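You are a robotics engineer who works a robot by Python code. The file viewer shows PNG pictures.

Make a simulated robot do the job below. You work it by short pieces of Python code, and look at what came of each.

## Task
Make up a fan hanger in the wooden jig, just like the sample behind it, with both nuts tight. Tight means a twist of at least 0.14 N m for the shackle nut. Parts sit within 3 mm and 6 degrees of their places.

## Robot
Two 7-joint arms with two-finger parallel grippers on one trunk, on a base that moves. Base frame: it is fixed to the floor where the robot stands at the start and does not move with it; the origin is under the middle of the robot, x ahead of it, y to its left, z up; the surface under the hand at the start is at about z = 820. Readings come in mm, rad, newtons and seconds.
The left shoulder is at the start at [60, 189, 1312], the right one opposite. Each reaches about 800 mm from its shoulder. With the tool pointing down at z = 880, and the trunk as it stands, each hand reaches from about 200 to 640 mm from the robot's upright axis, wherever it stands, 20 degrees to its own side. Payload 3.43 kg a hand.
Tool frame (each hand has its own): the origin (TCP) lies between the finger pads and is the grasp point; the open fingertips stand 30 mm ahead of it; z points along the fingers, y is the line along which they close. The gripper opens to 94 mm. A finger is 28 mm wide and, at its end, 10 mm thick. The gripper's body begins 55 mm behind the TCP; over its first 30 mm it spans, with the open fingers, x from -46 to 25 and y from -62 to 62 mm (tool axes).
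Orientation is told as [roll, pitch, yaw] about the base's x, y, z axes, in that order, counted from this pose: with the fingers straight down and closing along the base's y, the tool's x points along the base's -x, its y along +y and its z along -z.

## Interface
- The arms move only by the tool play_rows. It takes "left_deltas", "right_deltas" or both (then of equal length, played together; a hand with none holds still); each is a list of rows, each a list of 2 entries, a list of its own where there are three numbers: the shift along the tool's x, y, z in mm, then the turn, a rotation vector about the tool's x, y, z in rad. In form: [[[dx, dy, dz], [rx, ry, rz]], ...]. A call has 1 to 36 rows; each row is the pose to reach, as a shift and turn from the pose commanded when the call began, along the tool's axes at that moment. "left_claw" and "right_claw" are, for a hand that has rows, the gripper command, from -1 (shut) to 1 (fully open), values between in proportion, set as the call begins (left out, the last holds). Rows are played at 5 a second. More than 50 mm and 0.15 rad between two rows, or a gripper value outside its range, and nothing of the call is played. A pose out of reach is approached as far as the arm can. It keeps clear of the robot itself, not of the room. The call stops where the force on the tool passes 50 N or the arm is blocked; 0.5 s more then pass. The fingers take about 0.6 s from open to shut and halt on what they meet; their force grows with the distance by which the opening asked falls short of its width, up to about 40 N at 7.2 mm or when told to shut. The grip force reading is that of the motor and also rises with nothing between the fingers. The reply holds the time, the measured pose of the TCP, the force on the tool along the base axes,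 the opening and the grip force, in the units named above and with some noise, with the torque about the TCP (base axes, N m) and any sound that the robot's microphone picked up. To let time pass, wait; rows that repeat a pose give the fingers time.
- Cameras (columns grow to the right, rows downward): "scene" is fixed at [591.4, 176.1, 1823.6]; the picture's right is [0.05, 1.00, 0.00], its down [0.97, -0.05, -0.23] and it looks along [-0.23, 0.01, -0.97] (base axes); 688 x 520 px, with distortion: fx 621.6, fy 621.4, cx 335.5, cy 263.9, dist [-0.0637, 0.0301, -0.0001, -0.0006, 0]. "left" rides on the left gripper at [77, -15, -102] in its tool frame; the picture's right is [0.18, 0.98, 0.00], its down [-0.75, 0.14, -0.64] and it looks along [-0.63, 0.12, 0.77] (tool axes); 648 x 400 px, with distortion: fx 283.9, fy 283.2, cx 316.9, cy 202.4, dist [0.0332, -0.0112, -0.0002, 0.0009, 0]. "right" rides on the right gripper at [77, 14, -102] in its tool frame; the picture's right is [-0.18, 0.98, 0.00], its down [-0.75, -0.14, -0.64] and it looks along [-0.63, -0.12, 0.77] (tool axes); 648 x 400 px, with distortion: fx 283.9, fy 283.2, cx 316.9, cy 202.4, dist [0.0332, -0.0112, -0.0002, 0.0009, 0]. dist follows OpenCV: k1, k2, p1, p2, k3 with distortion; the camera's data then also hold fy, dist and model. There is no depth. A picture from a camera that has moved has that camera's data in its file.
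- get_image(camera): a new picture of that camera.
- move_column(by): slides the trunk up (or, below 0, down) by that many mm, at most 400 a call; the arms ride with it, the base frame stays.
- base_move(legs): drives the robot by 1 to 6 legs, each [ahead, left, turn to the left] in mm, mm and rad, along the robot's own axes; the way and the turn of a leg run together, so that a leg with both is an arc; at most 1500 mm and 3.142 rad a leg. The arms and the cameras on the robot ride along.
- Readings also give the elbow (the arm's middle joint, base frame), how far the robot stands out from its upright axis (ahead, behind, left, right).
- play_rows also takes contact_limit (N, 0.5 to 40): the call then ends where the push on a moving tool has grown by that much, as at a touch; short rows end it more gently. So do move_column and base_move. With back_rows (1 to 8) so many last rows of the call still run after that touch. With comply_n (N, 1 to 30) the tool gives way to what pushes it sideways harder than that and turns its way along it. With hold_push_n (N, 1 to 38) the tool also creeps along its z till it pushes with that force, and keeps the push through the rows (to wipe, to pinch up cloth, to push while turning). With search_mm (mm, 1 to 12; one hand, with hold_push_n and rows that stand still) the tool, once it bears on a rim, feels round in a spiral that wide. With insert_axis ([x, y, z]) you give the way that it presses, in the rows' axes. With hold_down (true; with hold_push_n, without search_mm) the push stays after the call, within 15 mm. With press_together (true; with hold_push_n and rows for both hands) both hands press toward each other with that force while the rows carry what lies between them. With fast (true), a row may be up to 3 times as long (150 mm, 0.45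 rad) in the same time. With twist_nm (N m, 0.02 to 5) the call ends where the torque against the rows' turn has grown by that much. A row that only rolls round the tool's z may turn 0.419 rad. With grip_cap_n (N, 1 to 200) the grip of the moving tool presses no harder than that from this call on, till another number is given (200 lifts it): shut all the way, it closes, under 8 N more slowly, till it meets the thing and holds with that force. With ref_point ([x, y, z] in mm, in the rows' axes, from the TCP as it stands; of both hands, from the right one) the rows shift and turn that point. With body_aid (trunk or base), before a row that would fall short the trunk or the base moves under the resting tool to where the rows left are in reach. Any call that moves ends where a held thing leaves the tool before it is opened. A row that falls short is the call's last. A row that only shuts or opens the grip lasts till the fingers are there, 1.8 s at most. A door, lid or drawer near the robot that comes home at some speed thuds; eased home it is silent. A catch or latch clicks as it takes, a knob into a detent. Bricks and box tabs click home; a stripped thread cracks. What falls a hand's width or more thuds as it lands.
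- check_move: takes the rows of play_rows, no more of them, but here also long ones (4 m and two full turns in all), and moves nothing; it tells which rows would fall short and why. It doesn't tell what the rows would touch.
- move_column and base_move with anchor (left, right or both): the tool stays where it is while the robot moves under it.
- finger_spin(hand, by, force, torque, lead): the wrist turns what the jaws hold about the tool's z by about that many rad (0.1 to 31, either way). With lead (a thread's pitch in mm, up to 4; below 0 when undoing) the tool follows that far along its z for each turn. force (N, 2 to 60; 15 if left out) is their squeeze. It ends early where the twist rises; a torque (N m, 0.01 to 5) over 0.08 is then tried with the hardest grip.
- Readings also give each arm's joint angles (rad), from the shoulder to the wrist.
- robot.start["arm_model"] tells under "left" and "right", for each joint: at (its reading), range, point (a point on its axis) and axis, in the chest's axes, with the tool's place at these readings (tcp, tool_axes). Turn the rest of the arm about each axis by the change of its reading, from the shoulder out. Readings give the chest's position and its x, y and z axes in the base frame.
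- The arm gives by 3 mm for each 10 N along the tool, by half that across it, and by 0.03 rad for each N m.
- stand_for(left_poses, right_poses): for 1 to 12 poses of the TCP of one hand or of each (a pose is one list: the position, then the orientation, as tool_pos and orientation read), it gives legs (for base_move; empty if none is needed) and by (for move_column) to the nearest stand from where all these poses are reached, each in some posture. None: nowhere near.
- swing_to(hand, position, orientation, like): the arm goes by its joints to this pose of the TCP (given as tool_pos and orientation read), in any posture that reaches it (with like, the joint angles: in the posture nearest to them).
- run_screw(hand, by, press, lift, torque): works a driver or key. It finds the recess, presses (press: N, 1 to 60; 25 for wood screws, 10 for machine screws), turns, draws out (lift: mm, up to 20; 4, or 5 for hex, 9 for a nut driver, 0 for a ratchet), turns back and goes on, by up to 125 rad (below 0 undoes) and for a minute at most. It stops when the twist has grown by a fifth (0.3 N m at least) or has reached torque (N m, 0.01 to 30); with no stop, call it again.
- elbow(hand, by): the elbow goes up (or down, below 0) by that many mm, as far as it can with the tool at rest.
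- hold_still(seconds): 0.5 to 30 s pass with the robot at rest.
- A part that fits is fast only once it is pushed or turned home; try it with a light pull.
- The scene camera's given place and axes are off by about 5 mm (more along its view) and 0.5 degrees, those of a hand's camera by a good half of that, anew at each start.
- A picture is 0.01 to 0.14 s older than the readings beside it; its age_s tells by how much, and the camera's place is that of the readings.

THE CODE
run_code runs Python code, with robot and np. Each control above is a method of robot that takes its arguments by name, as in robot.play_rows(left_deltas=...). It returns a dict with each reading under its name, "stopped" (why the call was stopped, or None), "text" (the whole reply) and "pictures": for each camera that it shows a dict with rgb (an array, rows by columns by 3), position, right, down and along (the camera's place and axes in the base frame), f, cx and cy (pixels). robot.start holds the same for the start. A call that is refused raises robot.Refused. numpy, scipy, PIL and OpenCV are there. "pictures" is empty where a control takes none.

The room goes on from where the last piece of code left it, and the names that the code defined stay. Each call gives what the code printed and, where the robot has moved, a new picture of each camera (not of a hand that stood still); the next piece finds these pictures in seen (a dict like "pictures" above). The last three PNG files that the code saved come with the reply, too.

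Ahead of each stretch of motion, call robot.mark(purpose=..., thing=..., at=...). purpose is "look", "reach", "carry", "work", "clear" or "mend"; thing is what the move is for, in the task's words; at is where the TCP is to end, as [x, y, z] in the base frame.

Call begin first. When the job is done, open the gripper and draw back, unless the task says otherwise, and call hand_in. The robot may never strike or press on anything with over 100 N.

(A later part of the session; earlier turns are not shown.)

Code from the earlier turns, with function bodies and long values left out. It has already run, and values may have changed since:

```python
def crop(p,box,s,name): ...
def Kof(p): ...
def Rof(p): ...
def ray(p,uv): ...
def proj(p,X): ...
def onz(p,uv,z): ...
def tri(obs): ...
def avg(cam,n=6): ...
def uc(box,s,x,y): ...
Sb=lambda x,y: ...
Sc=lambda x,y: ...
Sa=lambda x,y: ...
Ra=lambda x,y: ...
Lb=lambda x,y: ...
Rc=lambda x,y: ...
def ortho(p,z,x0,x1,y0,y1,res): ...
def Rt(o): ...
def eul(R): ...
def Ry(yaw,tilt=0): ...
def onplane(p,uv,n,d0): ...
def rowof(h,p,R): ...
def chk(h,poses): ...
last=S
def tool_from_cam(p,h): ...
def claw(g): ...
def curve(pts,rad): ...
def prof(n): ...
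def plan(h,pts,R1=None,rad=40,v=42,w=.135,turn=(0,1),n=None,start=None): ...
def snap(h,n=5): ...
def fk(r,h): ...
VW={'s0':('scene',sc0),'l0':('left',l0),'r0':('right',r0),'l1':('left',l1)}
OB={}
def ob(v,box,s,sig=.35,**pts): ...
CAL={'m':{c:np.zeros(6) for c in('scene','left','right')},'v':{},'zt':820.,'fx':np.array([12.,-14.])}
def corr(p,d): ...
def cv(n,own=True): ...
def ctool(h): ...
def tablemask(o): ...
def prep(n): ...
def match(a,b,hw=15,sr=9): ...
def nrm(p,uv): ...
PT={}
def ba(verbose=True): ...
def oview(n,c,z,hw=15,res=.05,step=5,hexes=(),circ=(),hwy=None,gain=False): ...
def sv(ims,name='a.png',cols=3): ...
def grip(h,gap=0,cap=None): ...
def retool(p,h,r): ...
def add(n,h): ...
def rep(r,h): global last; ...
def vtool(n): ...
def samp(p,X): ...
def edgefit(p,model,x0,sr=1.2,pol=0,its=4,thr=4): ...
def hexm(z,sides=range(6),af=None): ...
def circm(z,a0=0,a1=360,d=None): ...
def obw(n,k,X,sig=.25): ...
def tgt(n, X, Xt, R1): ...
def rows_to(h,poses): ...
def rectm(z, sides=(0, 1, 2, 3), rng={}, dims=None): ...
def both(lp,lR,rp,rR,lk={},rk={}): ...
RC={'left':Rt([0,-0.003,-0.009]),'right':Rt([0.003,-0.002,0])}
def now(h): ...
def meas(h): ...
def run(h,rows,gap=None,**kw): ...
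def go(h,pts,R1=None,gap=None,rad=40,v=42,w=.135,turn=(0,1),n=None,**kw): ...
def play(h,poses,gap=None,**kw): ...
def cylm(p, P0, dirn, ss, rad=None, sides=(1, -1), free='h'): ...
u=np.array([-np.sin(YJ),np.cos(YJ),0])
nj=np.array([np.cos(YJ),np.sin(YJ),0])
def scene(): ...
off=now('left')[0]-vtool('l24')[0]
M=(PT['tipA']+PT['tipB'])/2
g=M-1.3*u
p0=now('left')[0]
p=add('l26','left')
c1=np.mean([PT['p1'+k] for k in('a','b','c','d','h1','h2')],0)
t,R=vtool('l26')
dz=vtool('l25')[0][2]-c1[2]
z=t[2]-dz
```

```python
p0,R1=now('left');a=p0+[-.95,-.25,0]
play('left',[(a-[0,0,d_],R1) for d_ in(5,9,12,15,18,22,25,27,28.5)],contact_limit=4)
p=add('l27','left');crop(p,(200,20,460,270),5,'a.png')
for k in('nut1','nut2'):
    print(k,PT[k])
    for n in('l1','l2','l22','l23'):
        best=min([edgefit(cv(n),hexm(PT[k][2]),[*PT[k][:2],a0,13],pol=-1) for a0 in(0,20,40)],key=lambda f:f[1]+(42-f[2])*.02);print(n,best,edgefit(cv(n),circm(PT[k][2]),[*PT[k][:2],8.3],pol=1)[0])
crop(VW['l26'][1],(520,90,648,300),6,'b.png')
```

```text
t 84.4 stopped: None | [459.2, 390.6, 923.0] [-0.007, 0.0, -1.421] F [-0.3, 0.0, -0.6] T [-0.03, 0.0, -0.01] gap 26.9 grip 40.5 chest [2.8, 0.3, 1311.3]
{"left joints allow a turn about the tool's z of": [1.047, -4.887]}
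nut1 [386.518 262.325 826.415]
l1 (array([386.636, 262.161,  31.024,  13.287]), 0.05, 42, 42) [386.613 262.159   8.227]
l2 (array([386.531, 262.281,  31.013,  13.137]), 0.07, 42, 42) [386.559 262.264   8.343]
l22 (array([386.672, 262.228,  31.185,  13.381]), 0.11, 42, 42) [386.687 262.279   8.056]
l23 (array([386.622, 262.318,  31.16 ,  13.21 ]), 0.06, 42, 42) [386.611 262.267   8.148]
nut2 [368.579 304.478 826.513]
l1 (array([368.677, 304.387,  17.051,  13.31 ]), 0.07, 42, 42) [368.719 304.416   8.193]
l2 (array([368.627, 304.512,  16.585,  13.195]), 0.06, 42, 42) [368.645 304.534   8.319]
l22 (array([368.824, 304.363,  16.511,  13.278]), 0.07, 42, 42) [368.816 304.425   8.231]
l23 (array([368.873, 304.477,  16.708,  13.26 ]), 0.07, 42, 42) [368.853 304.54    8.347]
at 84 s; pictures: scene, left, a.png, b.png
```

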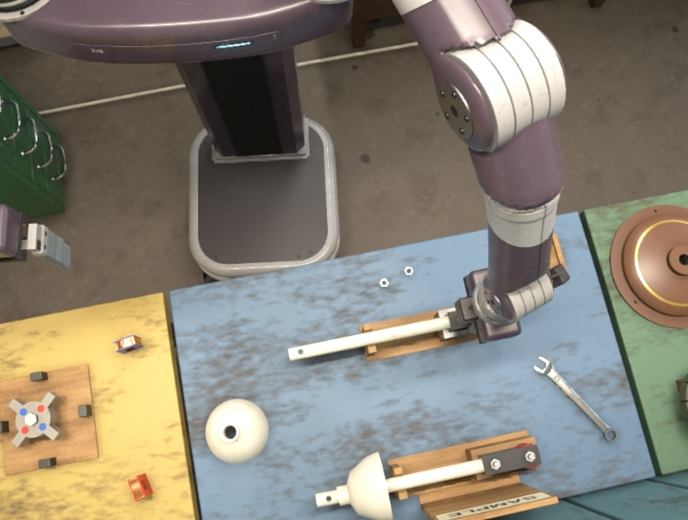

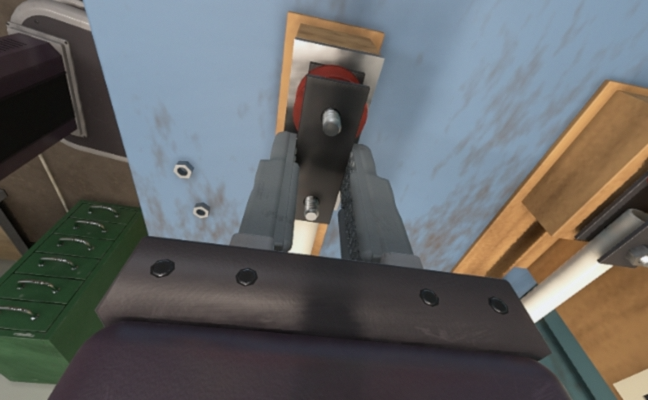

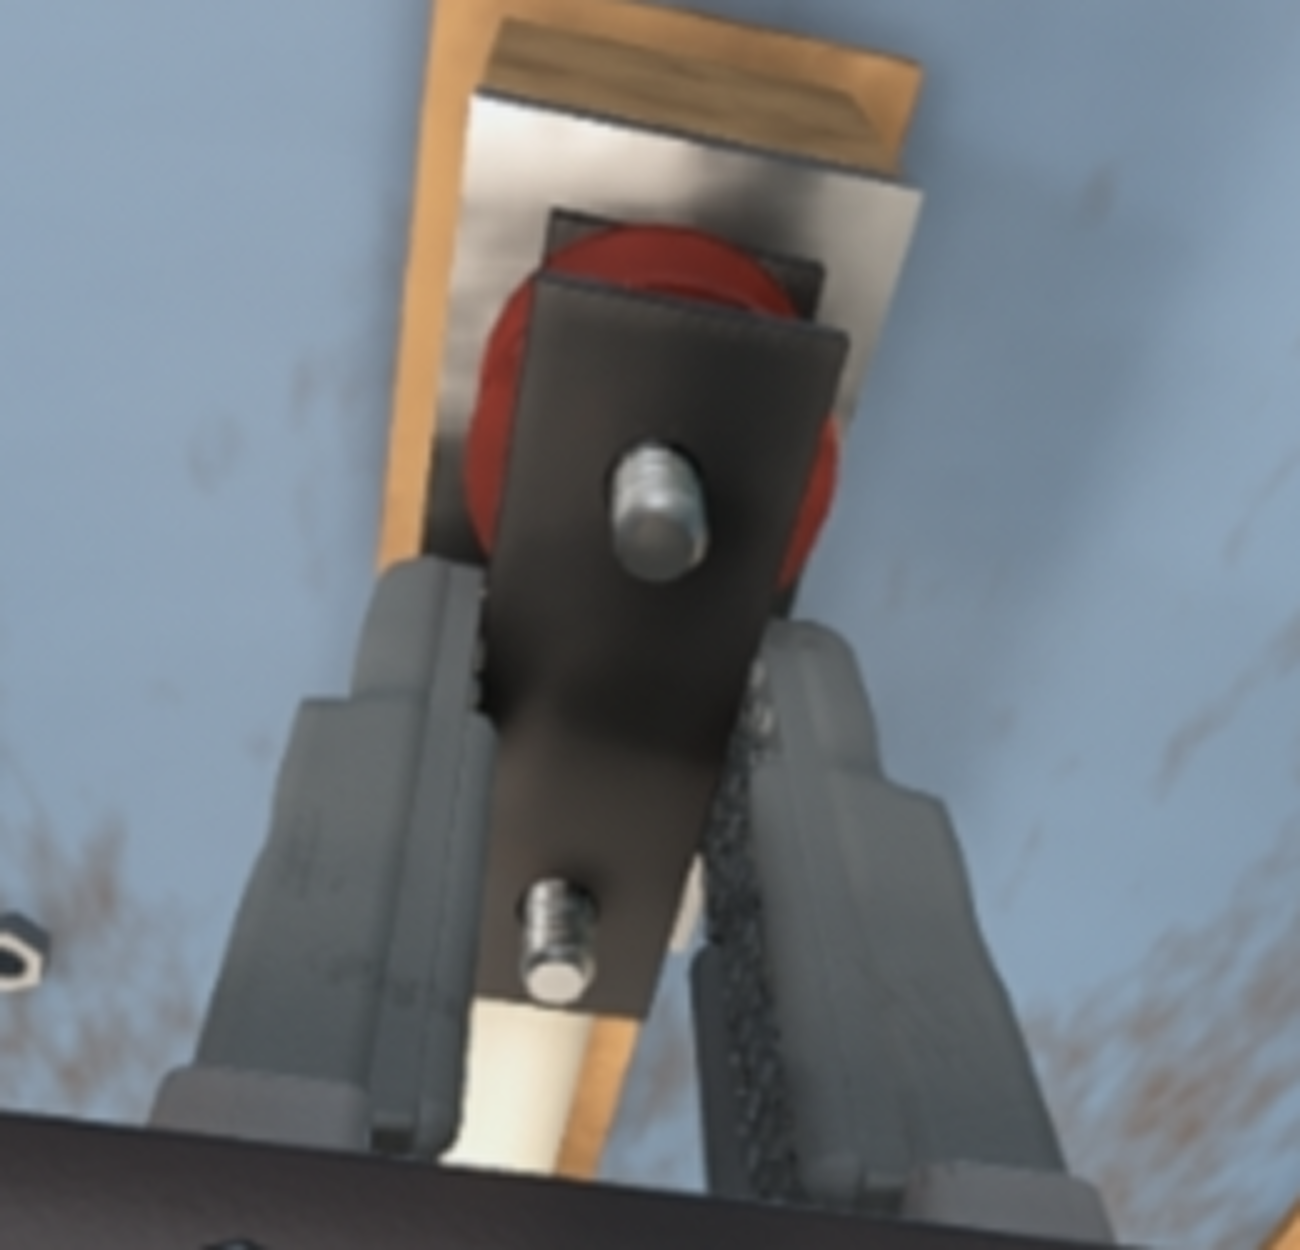

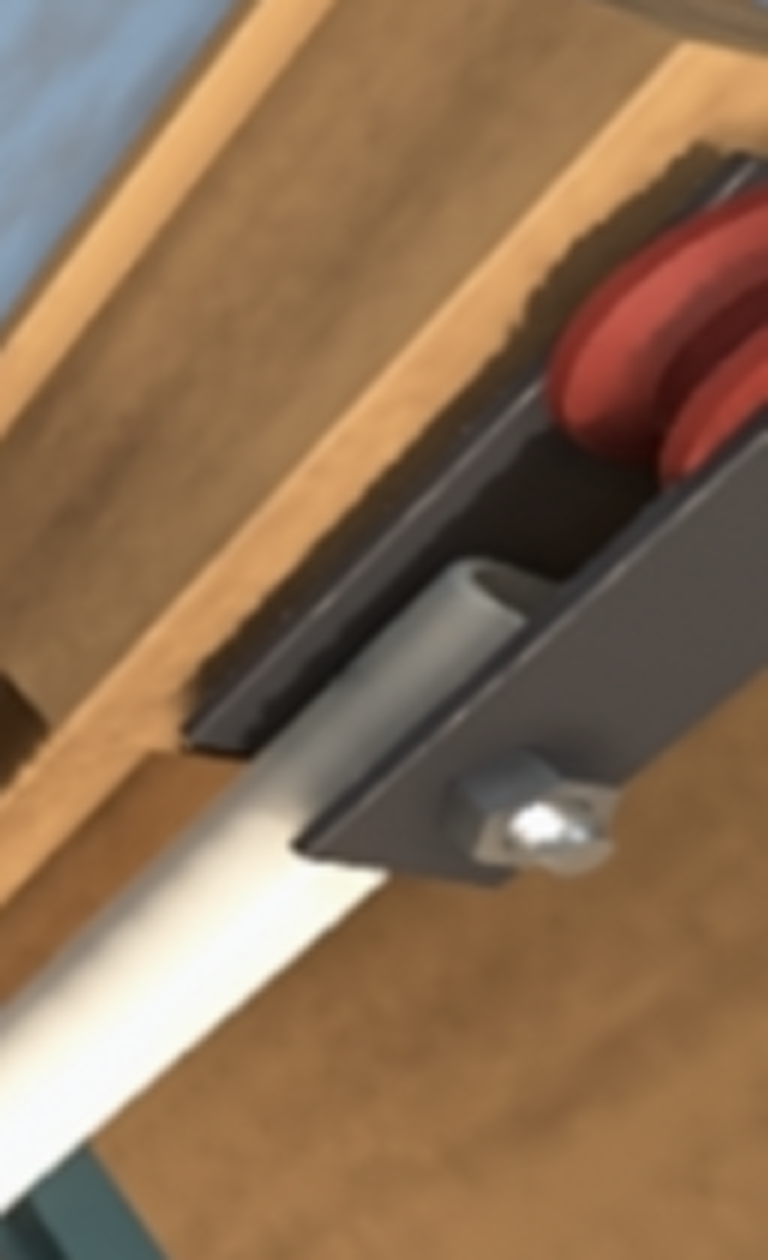

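```python
ob('l27',(200,20),5,blkNR=(471,95),blkFR=(924,194),tipB=(658,545),tipA=(556,982))
robot.mark(purpose='clear',thing='upper shackle plate',at=list(last['left_tool_pos']))
grip('left',38)
n2=np.array([368.7,304.47,0]);y2=np.radians(16.7)
robot.mark(purpose='reach',thing='first nut',at=[n2[0],n2[1],851])
p0=now('left')[0]
go('left',[[p0[0],p0[1],975],[n2[0]+8,n2[1]+8,965],[n2[0],n2[1],880]],Ry(y2),rad=[25,45],turn=(.1,.95),w=.148)
p=add('l28','left');crop(p,(200,60,420,200),6,'a.png')
s2=scene();crop(s2,(420,280,520,350),12,'b.png')
f=edgefit(cv('l28'),hexm(826.5),[*n2[:2],16.7,13.2],pol=-1,sr=2);print(f,vtool('l28')[0])
```

```text
t 84.9 stopped: None | [459.3, 390.4, 922.9] [-0.007, 0.0, -1.421] F [0.1, -0.7, 0.5] T [0.04, 0.02, 0.0] gap 37.7 grip 0.1 chest [2.7, 0.4, 1311.3]
{'left_mean force': [0.04, -0.15, 0.03], 'right_mean force': [-0.19, 0.3, -0.15], "left joints allow a turn about the tool's z of": [1.047, -4.887]}
t 88.8 stopped: None | [369.8, 304.7, 879.9] [-0.002, 0.004, 0.291] F [0.1, -0.3, -0.5] T [-0.03, -0.02, 0.01] gap 37.7 grip 0.1 chest [2.5, -0.0, 1311.3]
{"left joints allow a turn about the tool's z of": [5.76, -5.934]}
(array([368.836, 304.192,  16.407,  13.122]), 0.1, 42, 42) [369.8 304.7 879.9]
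at 89 s; pictures: scene, left, a.png, b.png
```

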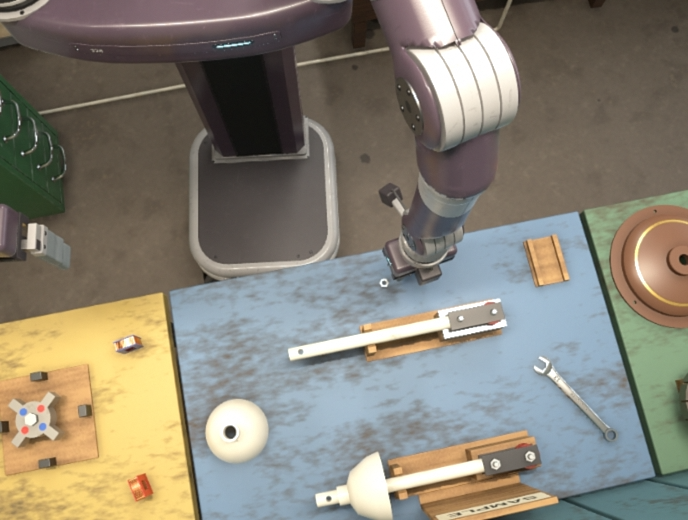

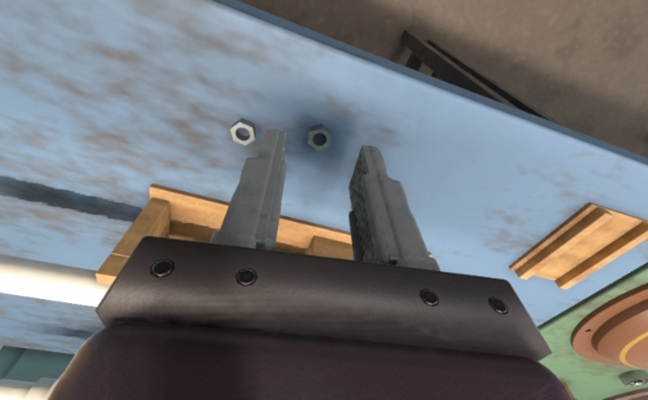

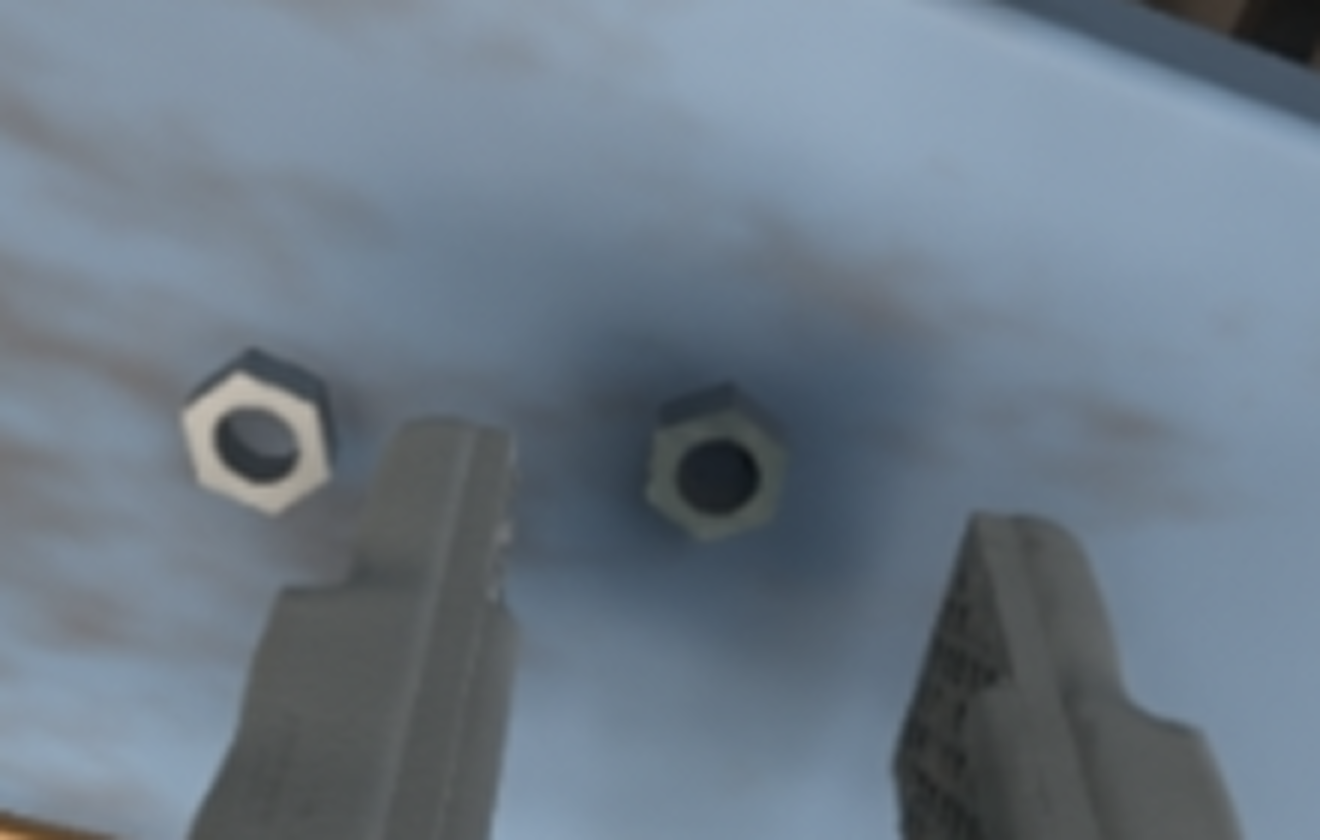

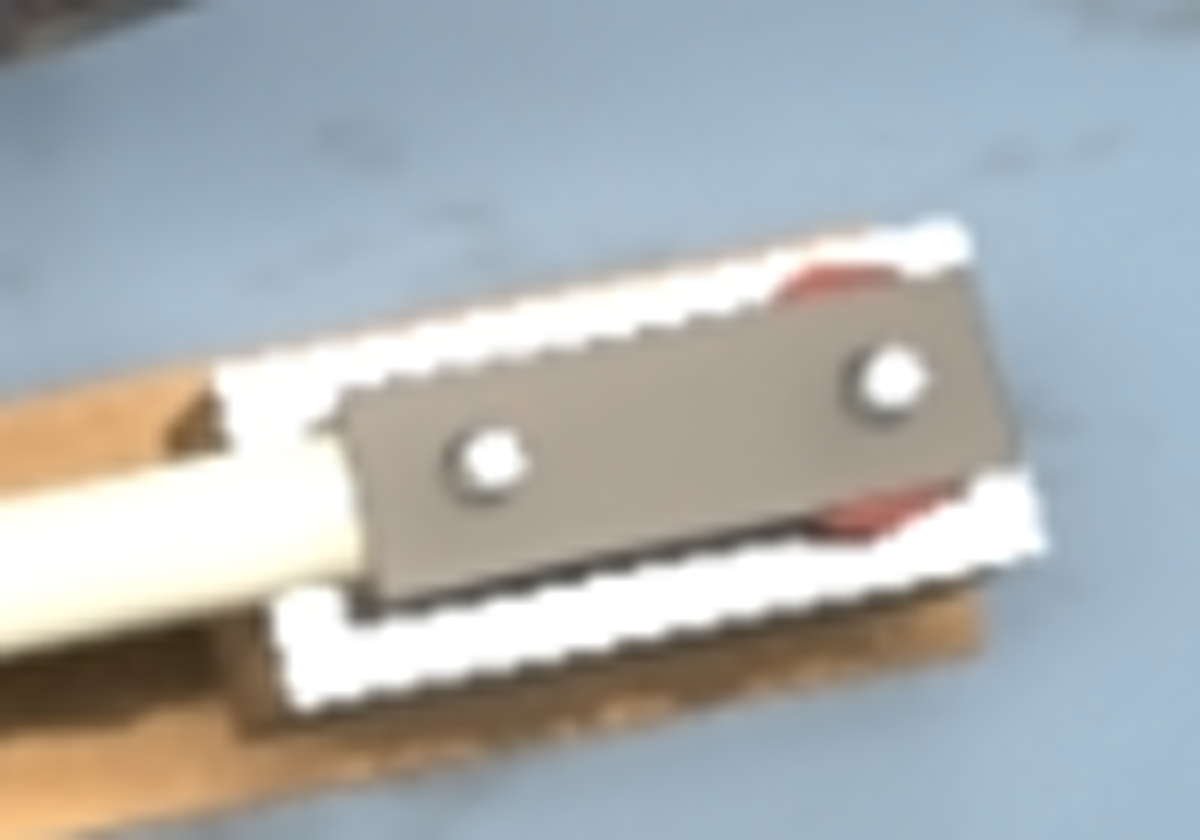

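```python
ob('l28',(200,60),6,sig=.25,nut2=(718,476),nut1=(257,445))
ob('l28',(0,0),1,sig=.7,baseNL=(149,186))
print([match('l28',b) for b in('l16','s0','r0')],[match('l27',b) for b in('l26','s0')]);ba(False)
off=now('left')[0]-vtool('l28')[0];print(off,PT['nut2'])
g=np.array([*PT['nut2'][:2],CAL['zt']+31.2])+off
go('left',[g+[0,0,14],g],None,gap=22,v=11,rad=8)
p=add('l29','left');t,R=vtool('l29')
f=edgefit(cv('l29'),circm(826.5),[*PT['nut2'][:2],8.3],pol=1,sr=2);loc=R.T@([*f[0][:2],826.5]-t);print(f,loc)
crop(p,(200,90,420,230),6,'a.png')
```

```text
[5, 21, 10] [40, 26]
pt rms 0.6815345601746504 []
scene [-2.155 -4.105 -5.353  3.867 -1.745  0.307]
left [-0.236 -2.052 -2.201  0.722 -1.591 -2.192]
right [-1.372 -0.309  0.454  0.634 -4.231 -4.375]
zt 820.0122212390011 [ 13.554 -13.381]
l26 [-0.378  0.021  0.572 -0.837 -0.349  1.381]
l27 [ 0.46   0.308  0.362 -0.106  0.223  2.221]
l28 [ 0.215  0.03  -0.358 -0.041 -0.799  1.165]
[ 0.231 -0.01  -0.298] [368.581 304.469 826.384]
t 90.0 stopped: None | [369.5, 302.7, 850.2] [-0.002, 0.005, 0.293] F [-0.6, 0.8, 0.3] T [-0.01, 0.0, -0.03] gap 21.7 grip 0.0 chest [2.5, -0.0, 1310.8]
{"left joints allow a turn about the tool's z of": [5.76, -5.934]}
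(array([368.06 , 302.73 ,   8.274]), 0.06, 40, 40) [ 1.252  0.492 23.706]
at 90 s; pictures: scene, left, a.png
```

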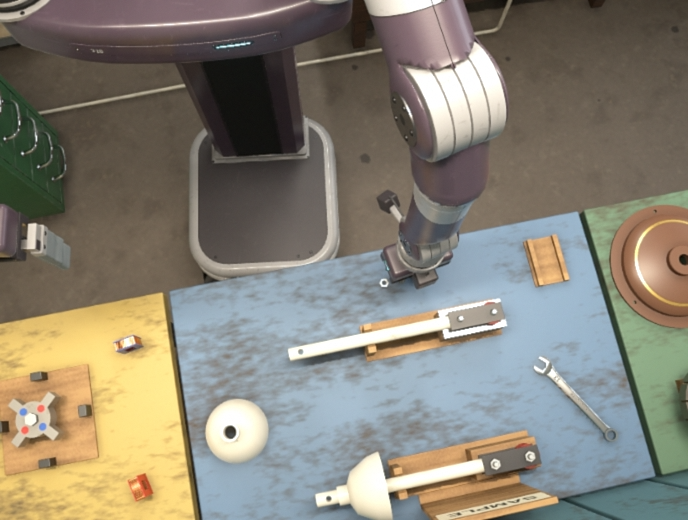

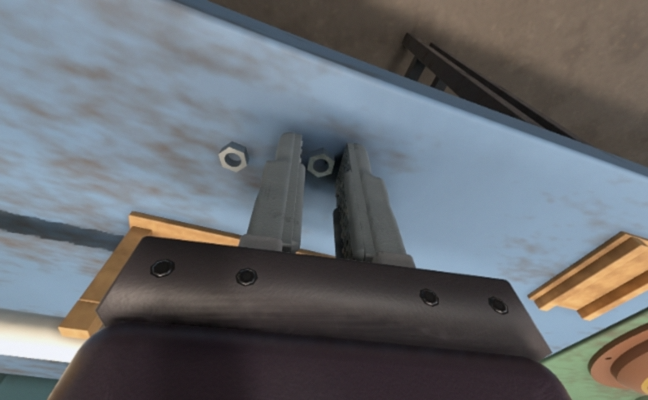

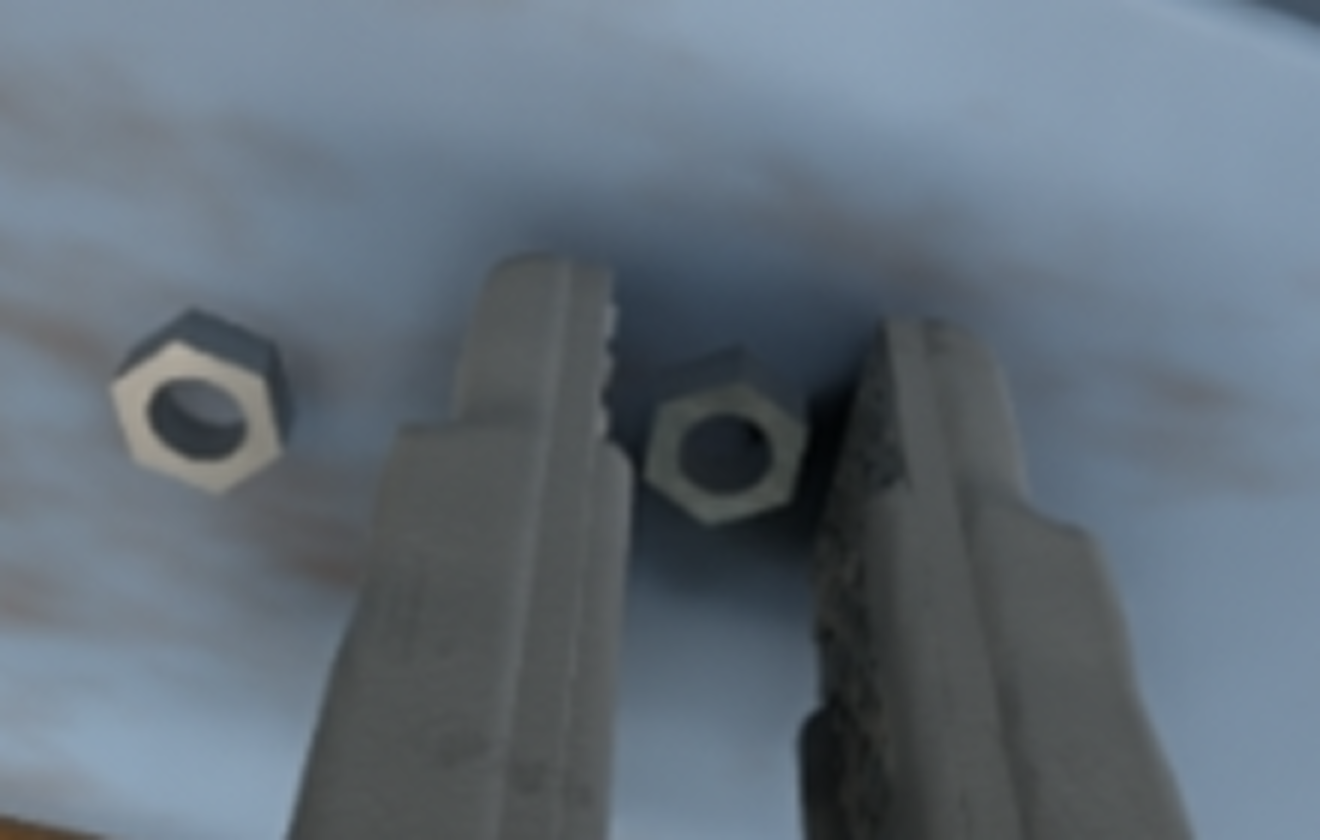

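```python
ob('l29',(200,90),6,sig=.2,nut2=(726,453),nut1=(198,420))
ob('l29',(0,0),1,sig=.7,baseNL=(127.5,215))
print([match('l29',b) for b in('l28','s0','r0')]);ba(False)
t,R=vtool('l29');print(t,eul(R),R.T@(PT['nut2']-t),PT['nut2'])
```

```text
[24, 11, 3]
pt rms 0.6873298733538415 []
scene [-2.246 -4.021 -5.432  3.873 -1.721  0.191]
left [-0.239 -2.029 -2.177  0.723 -1.529 -2.207]
right [-1.393 -0.276  0.495  0.6   -4.164 -4.463]
zt 819.9181387757836 [ 13.524 -13.403]
l27 [ 0.487  0.276  0.397 -0.083  0.242  2.144]
l28 [ 0.118 -0.074 -0.303 -0.207 -0.653  1.007]
l29 [ 0.944  1.059 -0.726 -0.576  0.064  1.463]
[369.426 303.74  851.482] [-0.001  0.005  0.292] [ 0.45   0.834 25.271] [368.65  304.353 826.213]
at 90 s; pictures: none, as the robot has not moved
```

```python
grip('left')
TA=PT['tipA'].copy();print(TA)
robot.mark(purpose='carry',thing='first nut',at=[TA[0],TA[1],941])
p0=now('left')[0]
go('left',[[p0[0],p0[1],975],[TA[0],TA[1],982],[TA[0],TA[1],964]],Rt([0,-.002,1.2]),rad=[50,16],v=36,turn=(.05,.95),w=.148)
p=add('l30','left');crop(p,(200,60,440,240),6,'a.png')
```

```text
t 90.5 stopped: None | [369.0, 302.8, 851.8] [-0.002, 0.005, 0.293] F [0.0, -0.2, -0.4] T [0.02, 0.04, 0.01] gap 11.9 grip 40.2 chest [2.0, 0.7, 1311.1]
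{'left_mean force': [0.01, 0.1, 0.06], 'right_mean force': [-0.14, 0.04, -0.13], "left joints allow a turn about the tool's z of": [5.76, -5.934]}
[463.482 365.823 910.611]
t 92.8 stopped: None | [462.2, 367.5, 961.3] [0.004, -0.002, 1.199] F [-0.1, -0.4, -0.4] T [0.01, -0.03, 0.03] gap 11.9 grip 39.6 chest [2.2, 0.8, 1311.1]
{"left joints allow a turn about the tool's z of": [3.665, -2.094]}
at 93 s; pictures: scene, left, a.png
```

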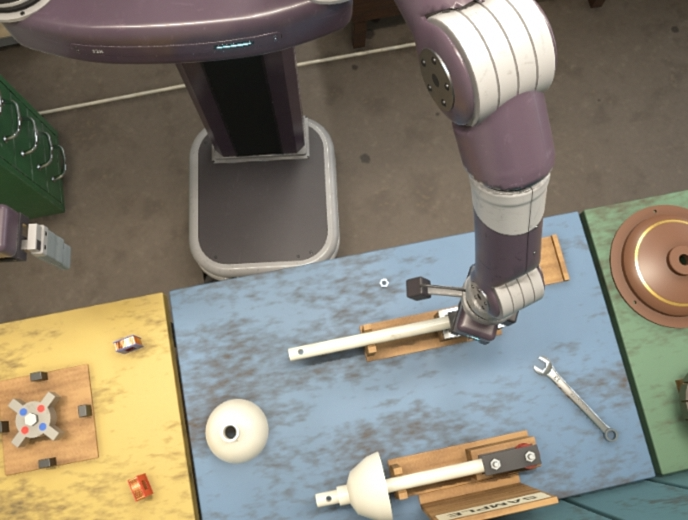

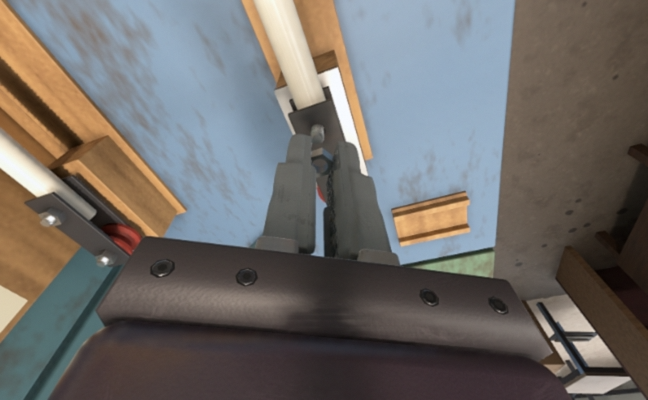

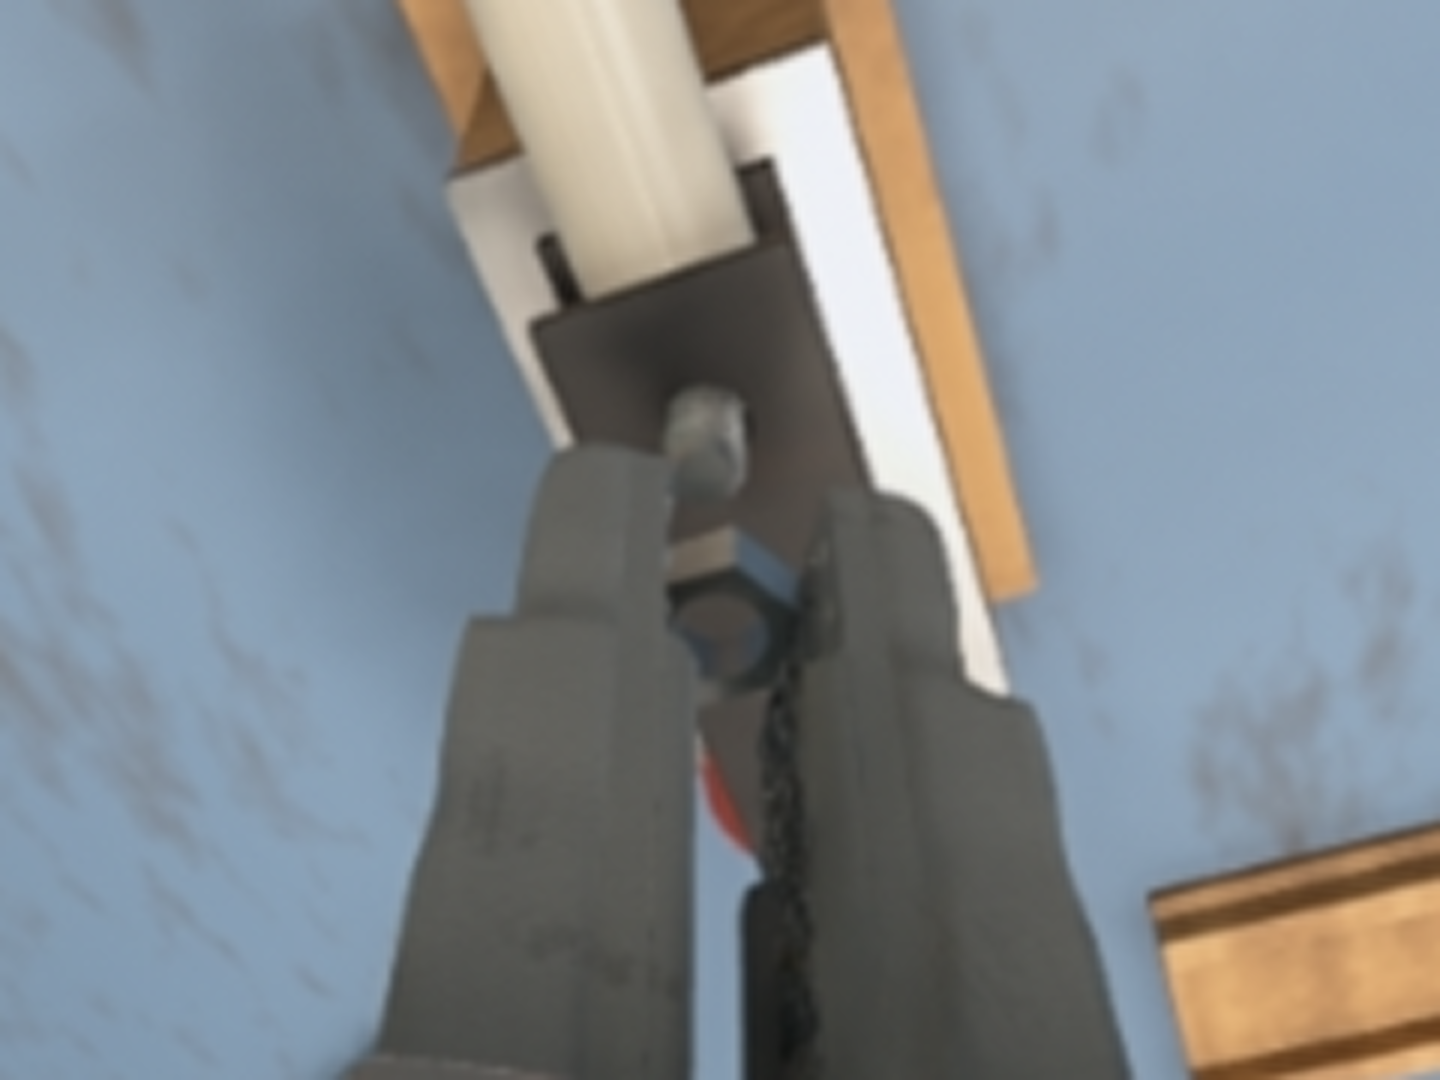

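```python
ob('l30',(200,60),6,blkNL=(828,41),blkFL=(448,183),baseNR=(1035,594))
print([match('l30',b) for b in('l26','s0','l9','l0')]);ba(False)
t,R=vtool('l30');print(t,eul(R),PT['tipA'])
zn=t[2]-25.2
fn=edgefit(cv('l30'),circm(zn,130,340,8.3),[t[0],t[1]],sr=1.5);print(fn,R.T@([*fn[0],zn]-t), onz(cv('l30'),uc((200,60),6,720,636),zn))
print(onz(cv('l30'),uc((200,60),6,698,474),910.4))
sv([oview('l30',t,zn,hw=12,res=.04,circ=[(*fn[0],8.3)],gain=True),oview('l30',t,910.4,hw=12,res=.04,circ=[(*PT['tipA'][:2],5.6)],gain=True)])
```

```text
[36, 42, 6, 33]
pt rms 0.7320747392423335 [('baseNR', 'l30', 3.1)]
scene [-2.194 -3.96  -5.29   3.961 -1.769  0.137]
left [-0.255 -2.004 -2.219  0.773 -1.575 -2.256]
right [-1.375 -0.287  0.54   0.638 -4.13  -4.514]
zt 819.9283611912253 [ 13.514 -13.411]
l28 [ 0.147 -0.113 -0.27  -0.182 -0.61   1.013]
l29 [ 0.975  1.02  -0.697 -0.562  0.097  1.472]
l30 [-0.481  1.074 -1.187 -0.581 -0.995 -0.104]
[462.829 367.499 962.943] [ 0.003 -0.003  1.198] [463.407 365.821 910.646]
(array([462.543, 367.369]), 0.3, 40, 40) [ 0.293  0.137 25.2  ] [462.464 367.618 937.743]
[464.137 365.791 910.4  ]
at 93 s; pictures: a.png
```

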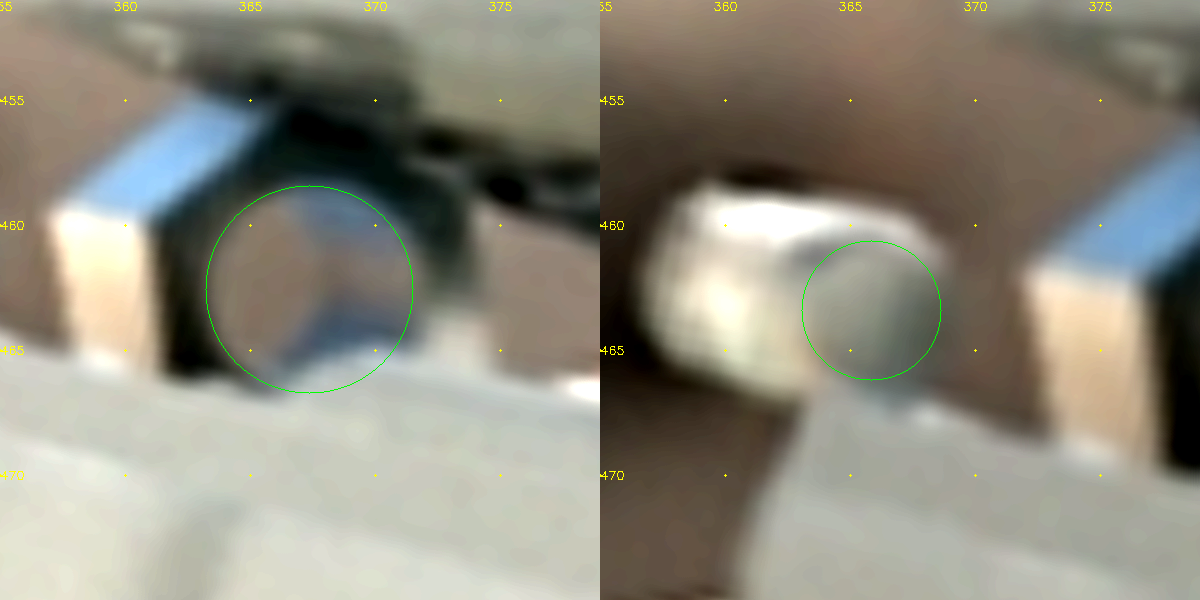

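```python
del OB['baseNR']['l30']
p0,R1=now('left');a=p0+[1.3,-1.6,0]
play('left',[(a-[0,0,d_],R1) for d_ in(5,10,14,17,19,21,22.5,24,25.5,27)],contact_limit=3)
p=add('l31','left');crop(p,(200,60,440,240),6,'a.png')
```

```text
t 95.1 stopped: None | [464.0, 366.4, 937.0] [0.005, 0.0, 1.198] F [0.2, -0.5, -0.2] T [-0.03, 0.01, 0.03] gap 11.9 grip 39.8 chest [2.3, 0.9, 1311.1]
{"left joints allow a turn about the tool's z of": [3.665, -2.094]}
at 95 s; pictures: scene, left, a.png
```

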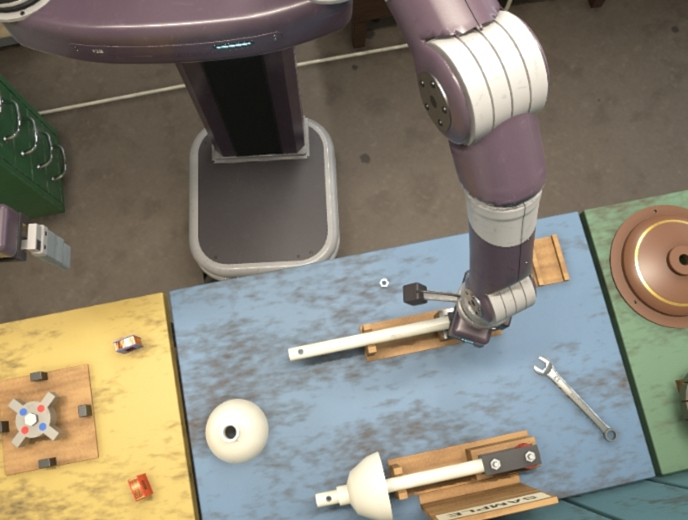

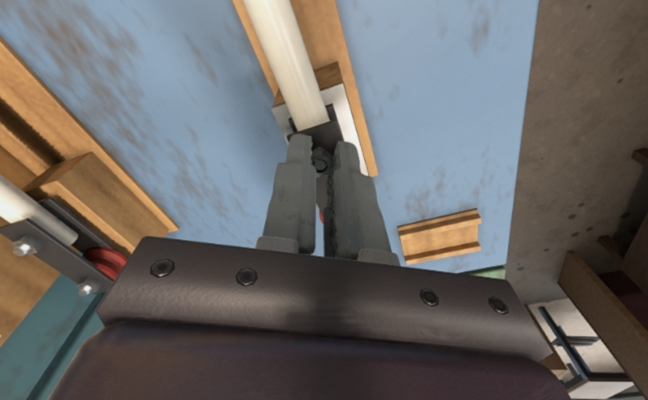

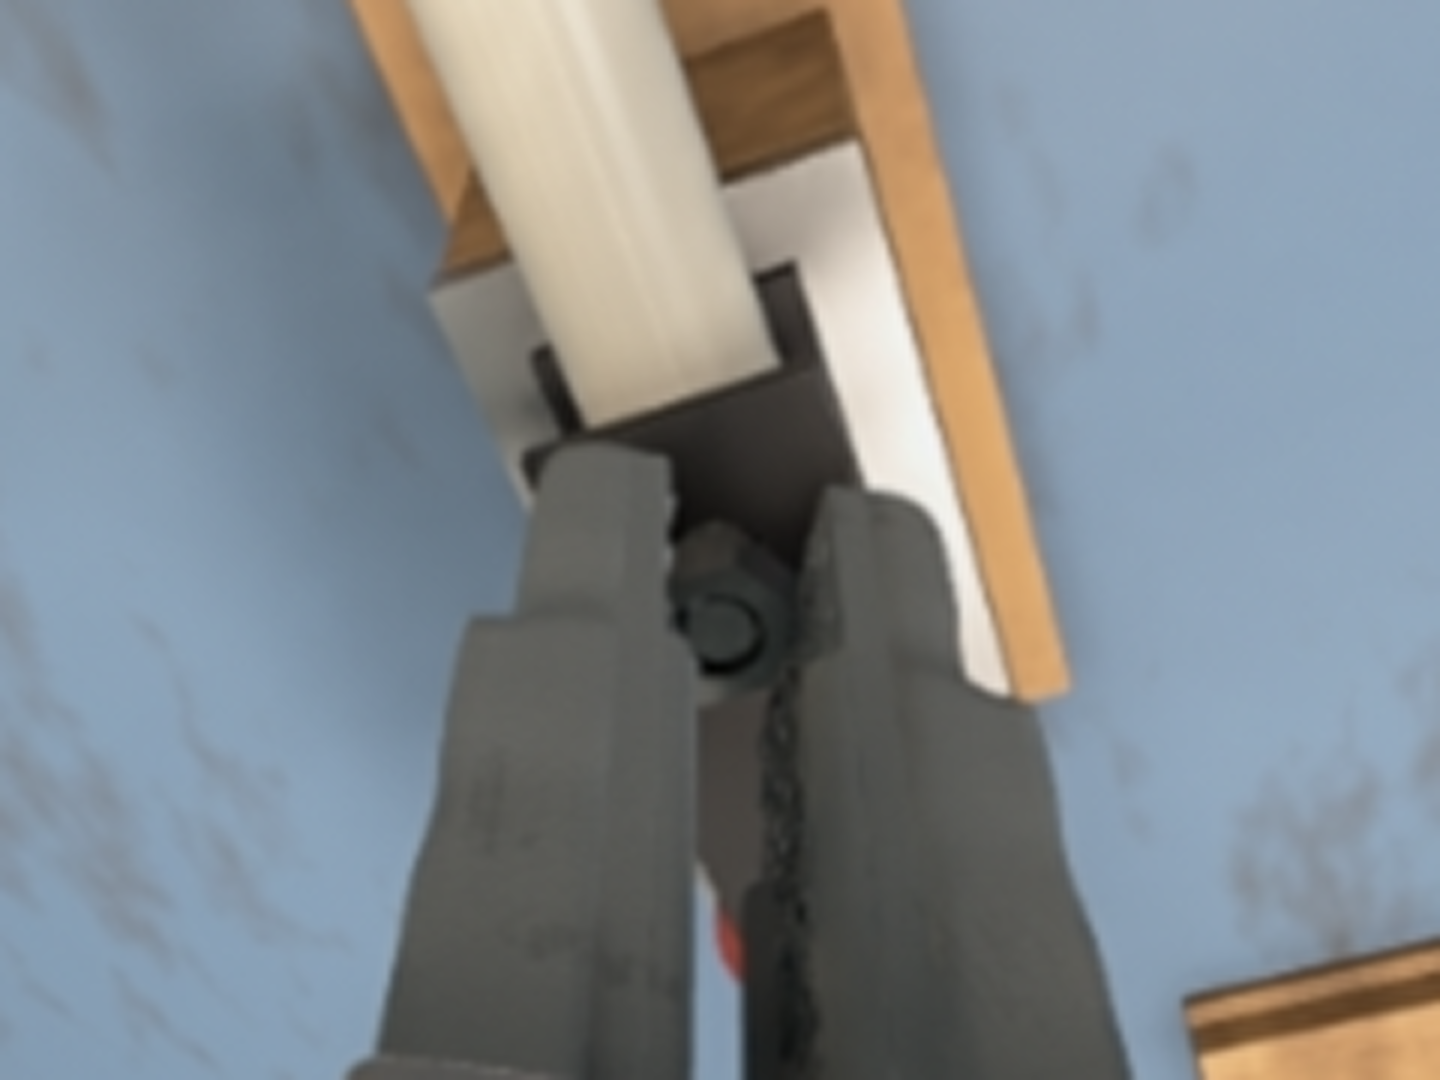

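```python
robot.mark(purpose='work',thing='first nut',at=[464,366.4,930])
rows=[[[0,0,0],[0,0,float(a_)]] for a_ in np.cumsum([.15,.3]+[.35]*7+[.24])]
r=run('left',rows,hold_push_n=3,twist_nm=.25)
p=retool(snap('left'),'left',last);crop(p,(200,60,440,240),6,'a.png')
```

```text
t 97.6 stopped: None | [463.8, 365.7, 934.7] [0.001, -0.003, -1.946] F [-2.6, -0.8, 3.1] T [-0.14, 0.06, 0.01] gap 11.9 grip 40.4 chest [1.7, 0.4, 1311.1]
{"left joints allow a turn about the tool's z of": [0.524, -5.236]}
at 98 s; pictures: scene, left, a.png
```

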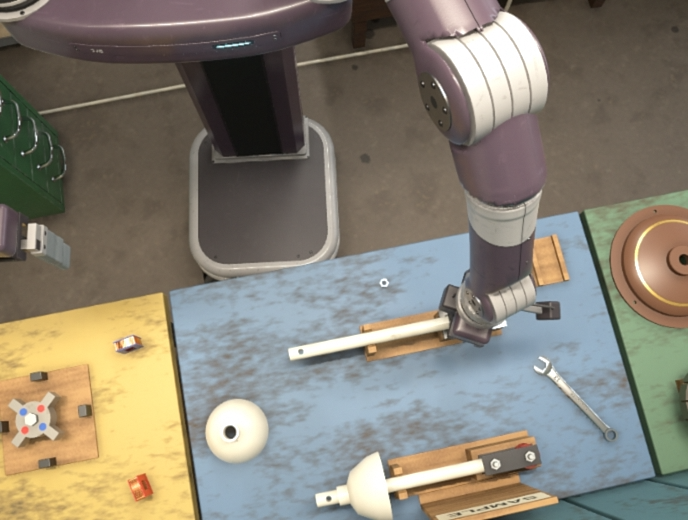

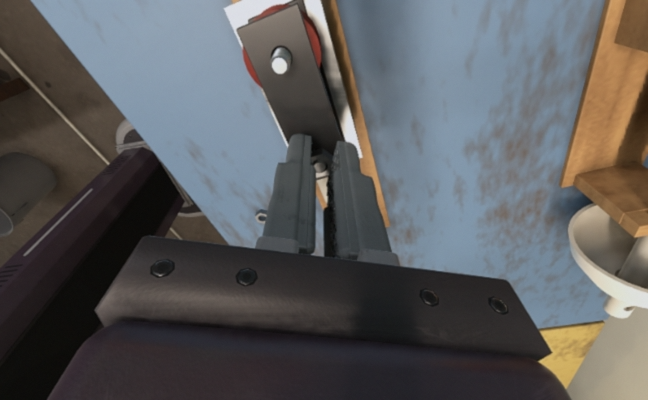

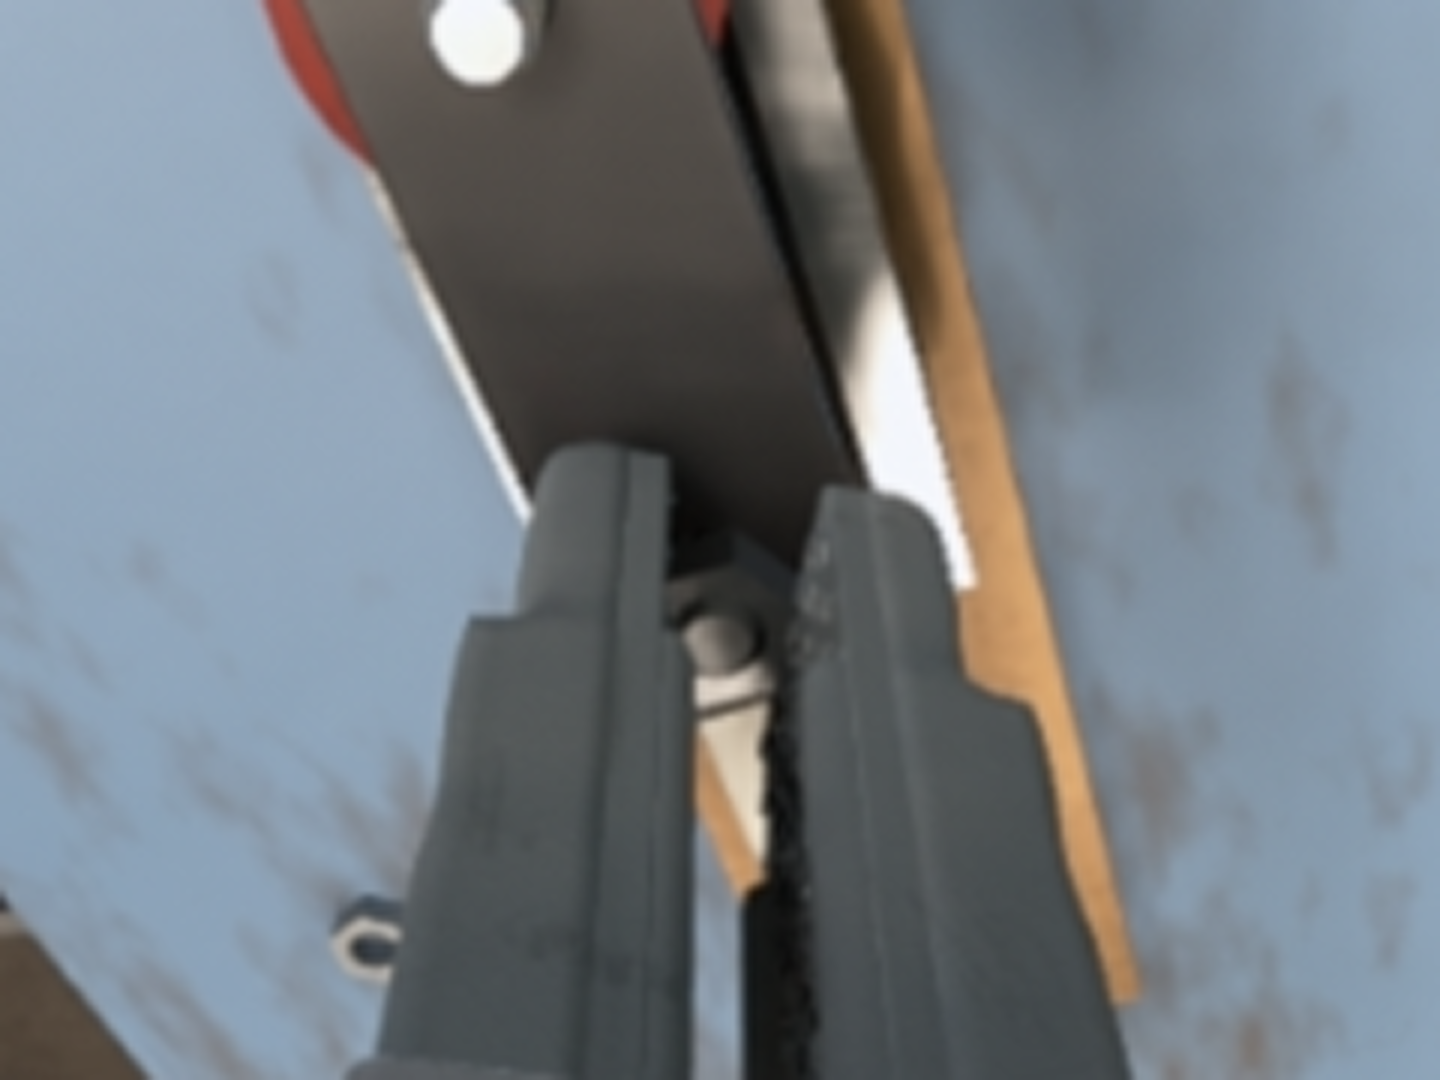

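```python
r=rep(robot.finger_spin(hand='left',by=15,force=15,torque=.3,lead=1.25),'left');RC['left']=meas('left')[1]
print(r['text'][:600])
p=retool(snap('left'),'left',last);crop(p,(200,60,440,240),6,'a.png')
```

```text
t 132.2 stopped: None | [463.5, 364.8, 930.5] [-0.007, -0.002, -1.254] F [0.1, 0.2, 0.2] T [-0.03, 0.0, -0.04] gap 20.5 grip 0.1 chest [2.3, 0.9, 1311.1]
{'left_mean force': [0.63, 0.31, 0.26], 'right_mean force': [0.03, -0.02, 0.05], 'fingers rolled': 14.992, 'strokes': 6}
time_s: 132.2
left_tool_pos: [463.5, 364.8, 930.5]
left_orientation: [-0.007, -0.002, -1.254]
left_ft_force: [0.1, 0.2, 0.2]
left_mean force: [0.63, 0.31, 0.26]
left_ft_torque: [-0.03, 0.0, -0.04]
left_finger_gap: 20.5
left_grip_force: 0.1
left_joint angles: [0.412, 0.998, 0.546, 1.159, 0.002, 0.443, -1.669]
left_elbow: [328.2, 305.9, 1367.3]
right_tool_pos: [396.6, -191.7, 1152.0]
right_orientation: [-0.003, 0.002, 0.0]
right_ft_force: [-0.9, -0.9, 0.2]
right_mean force: [0.03, -0.02, 0.05]
right_ft_torque: [0.0, 0.01, -0.01]
right_finger_gap: 94.0
right_grip_force: 0.0
right_joint angles: [0
at 132 s; pictures: scene, left, a.png
```

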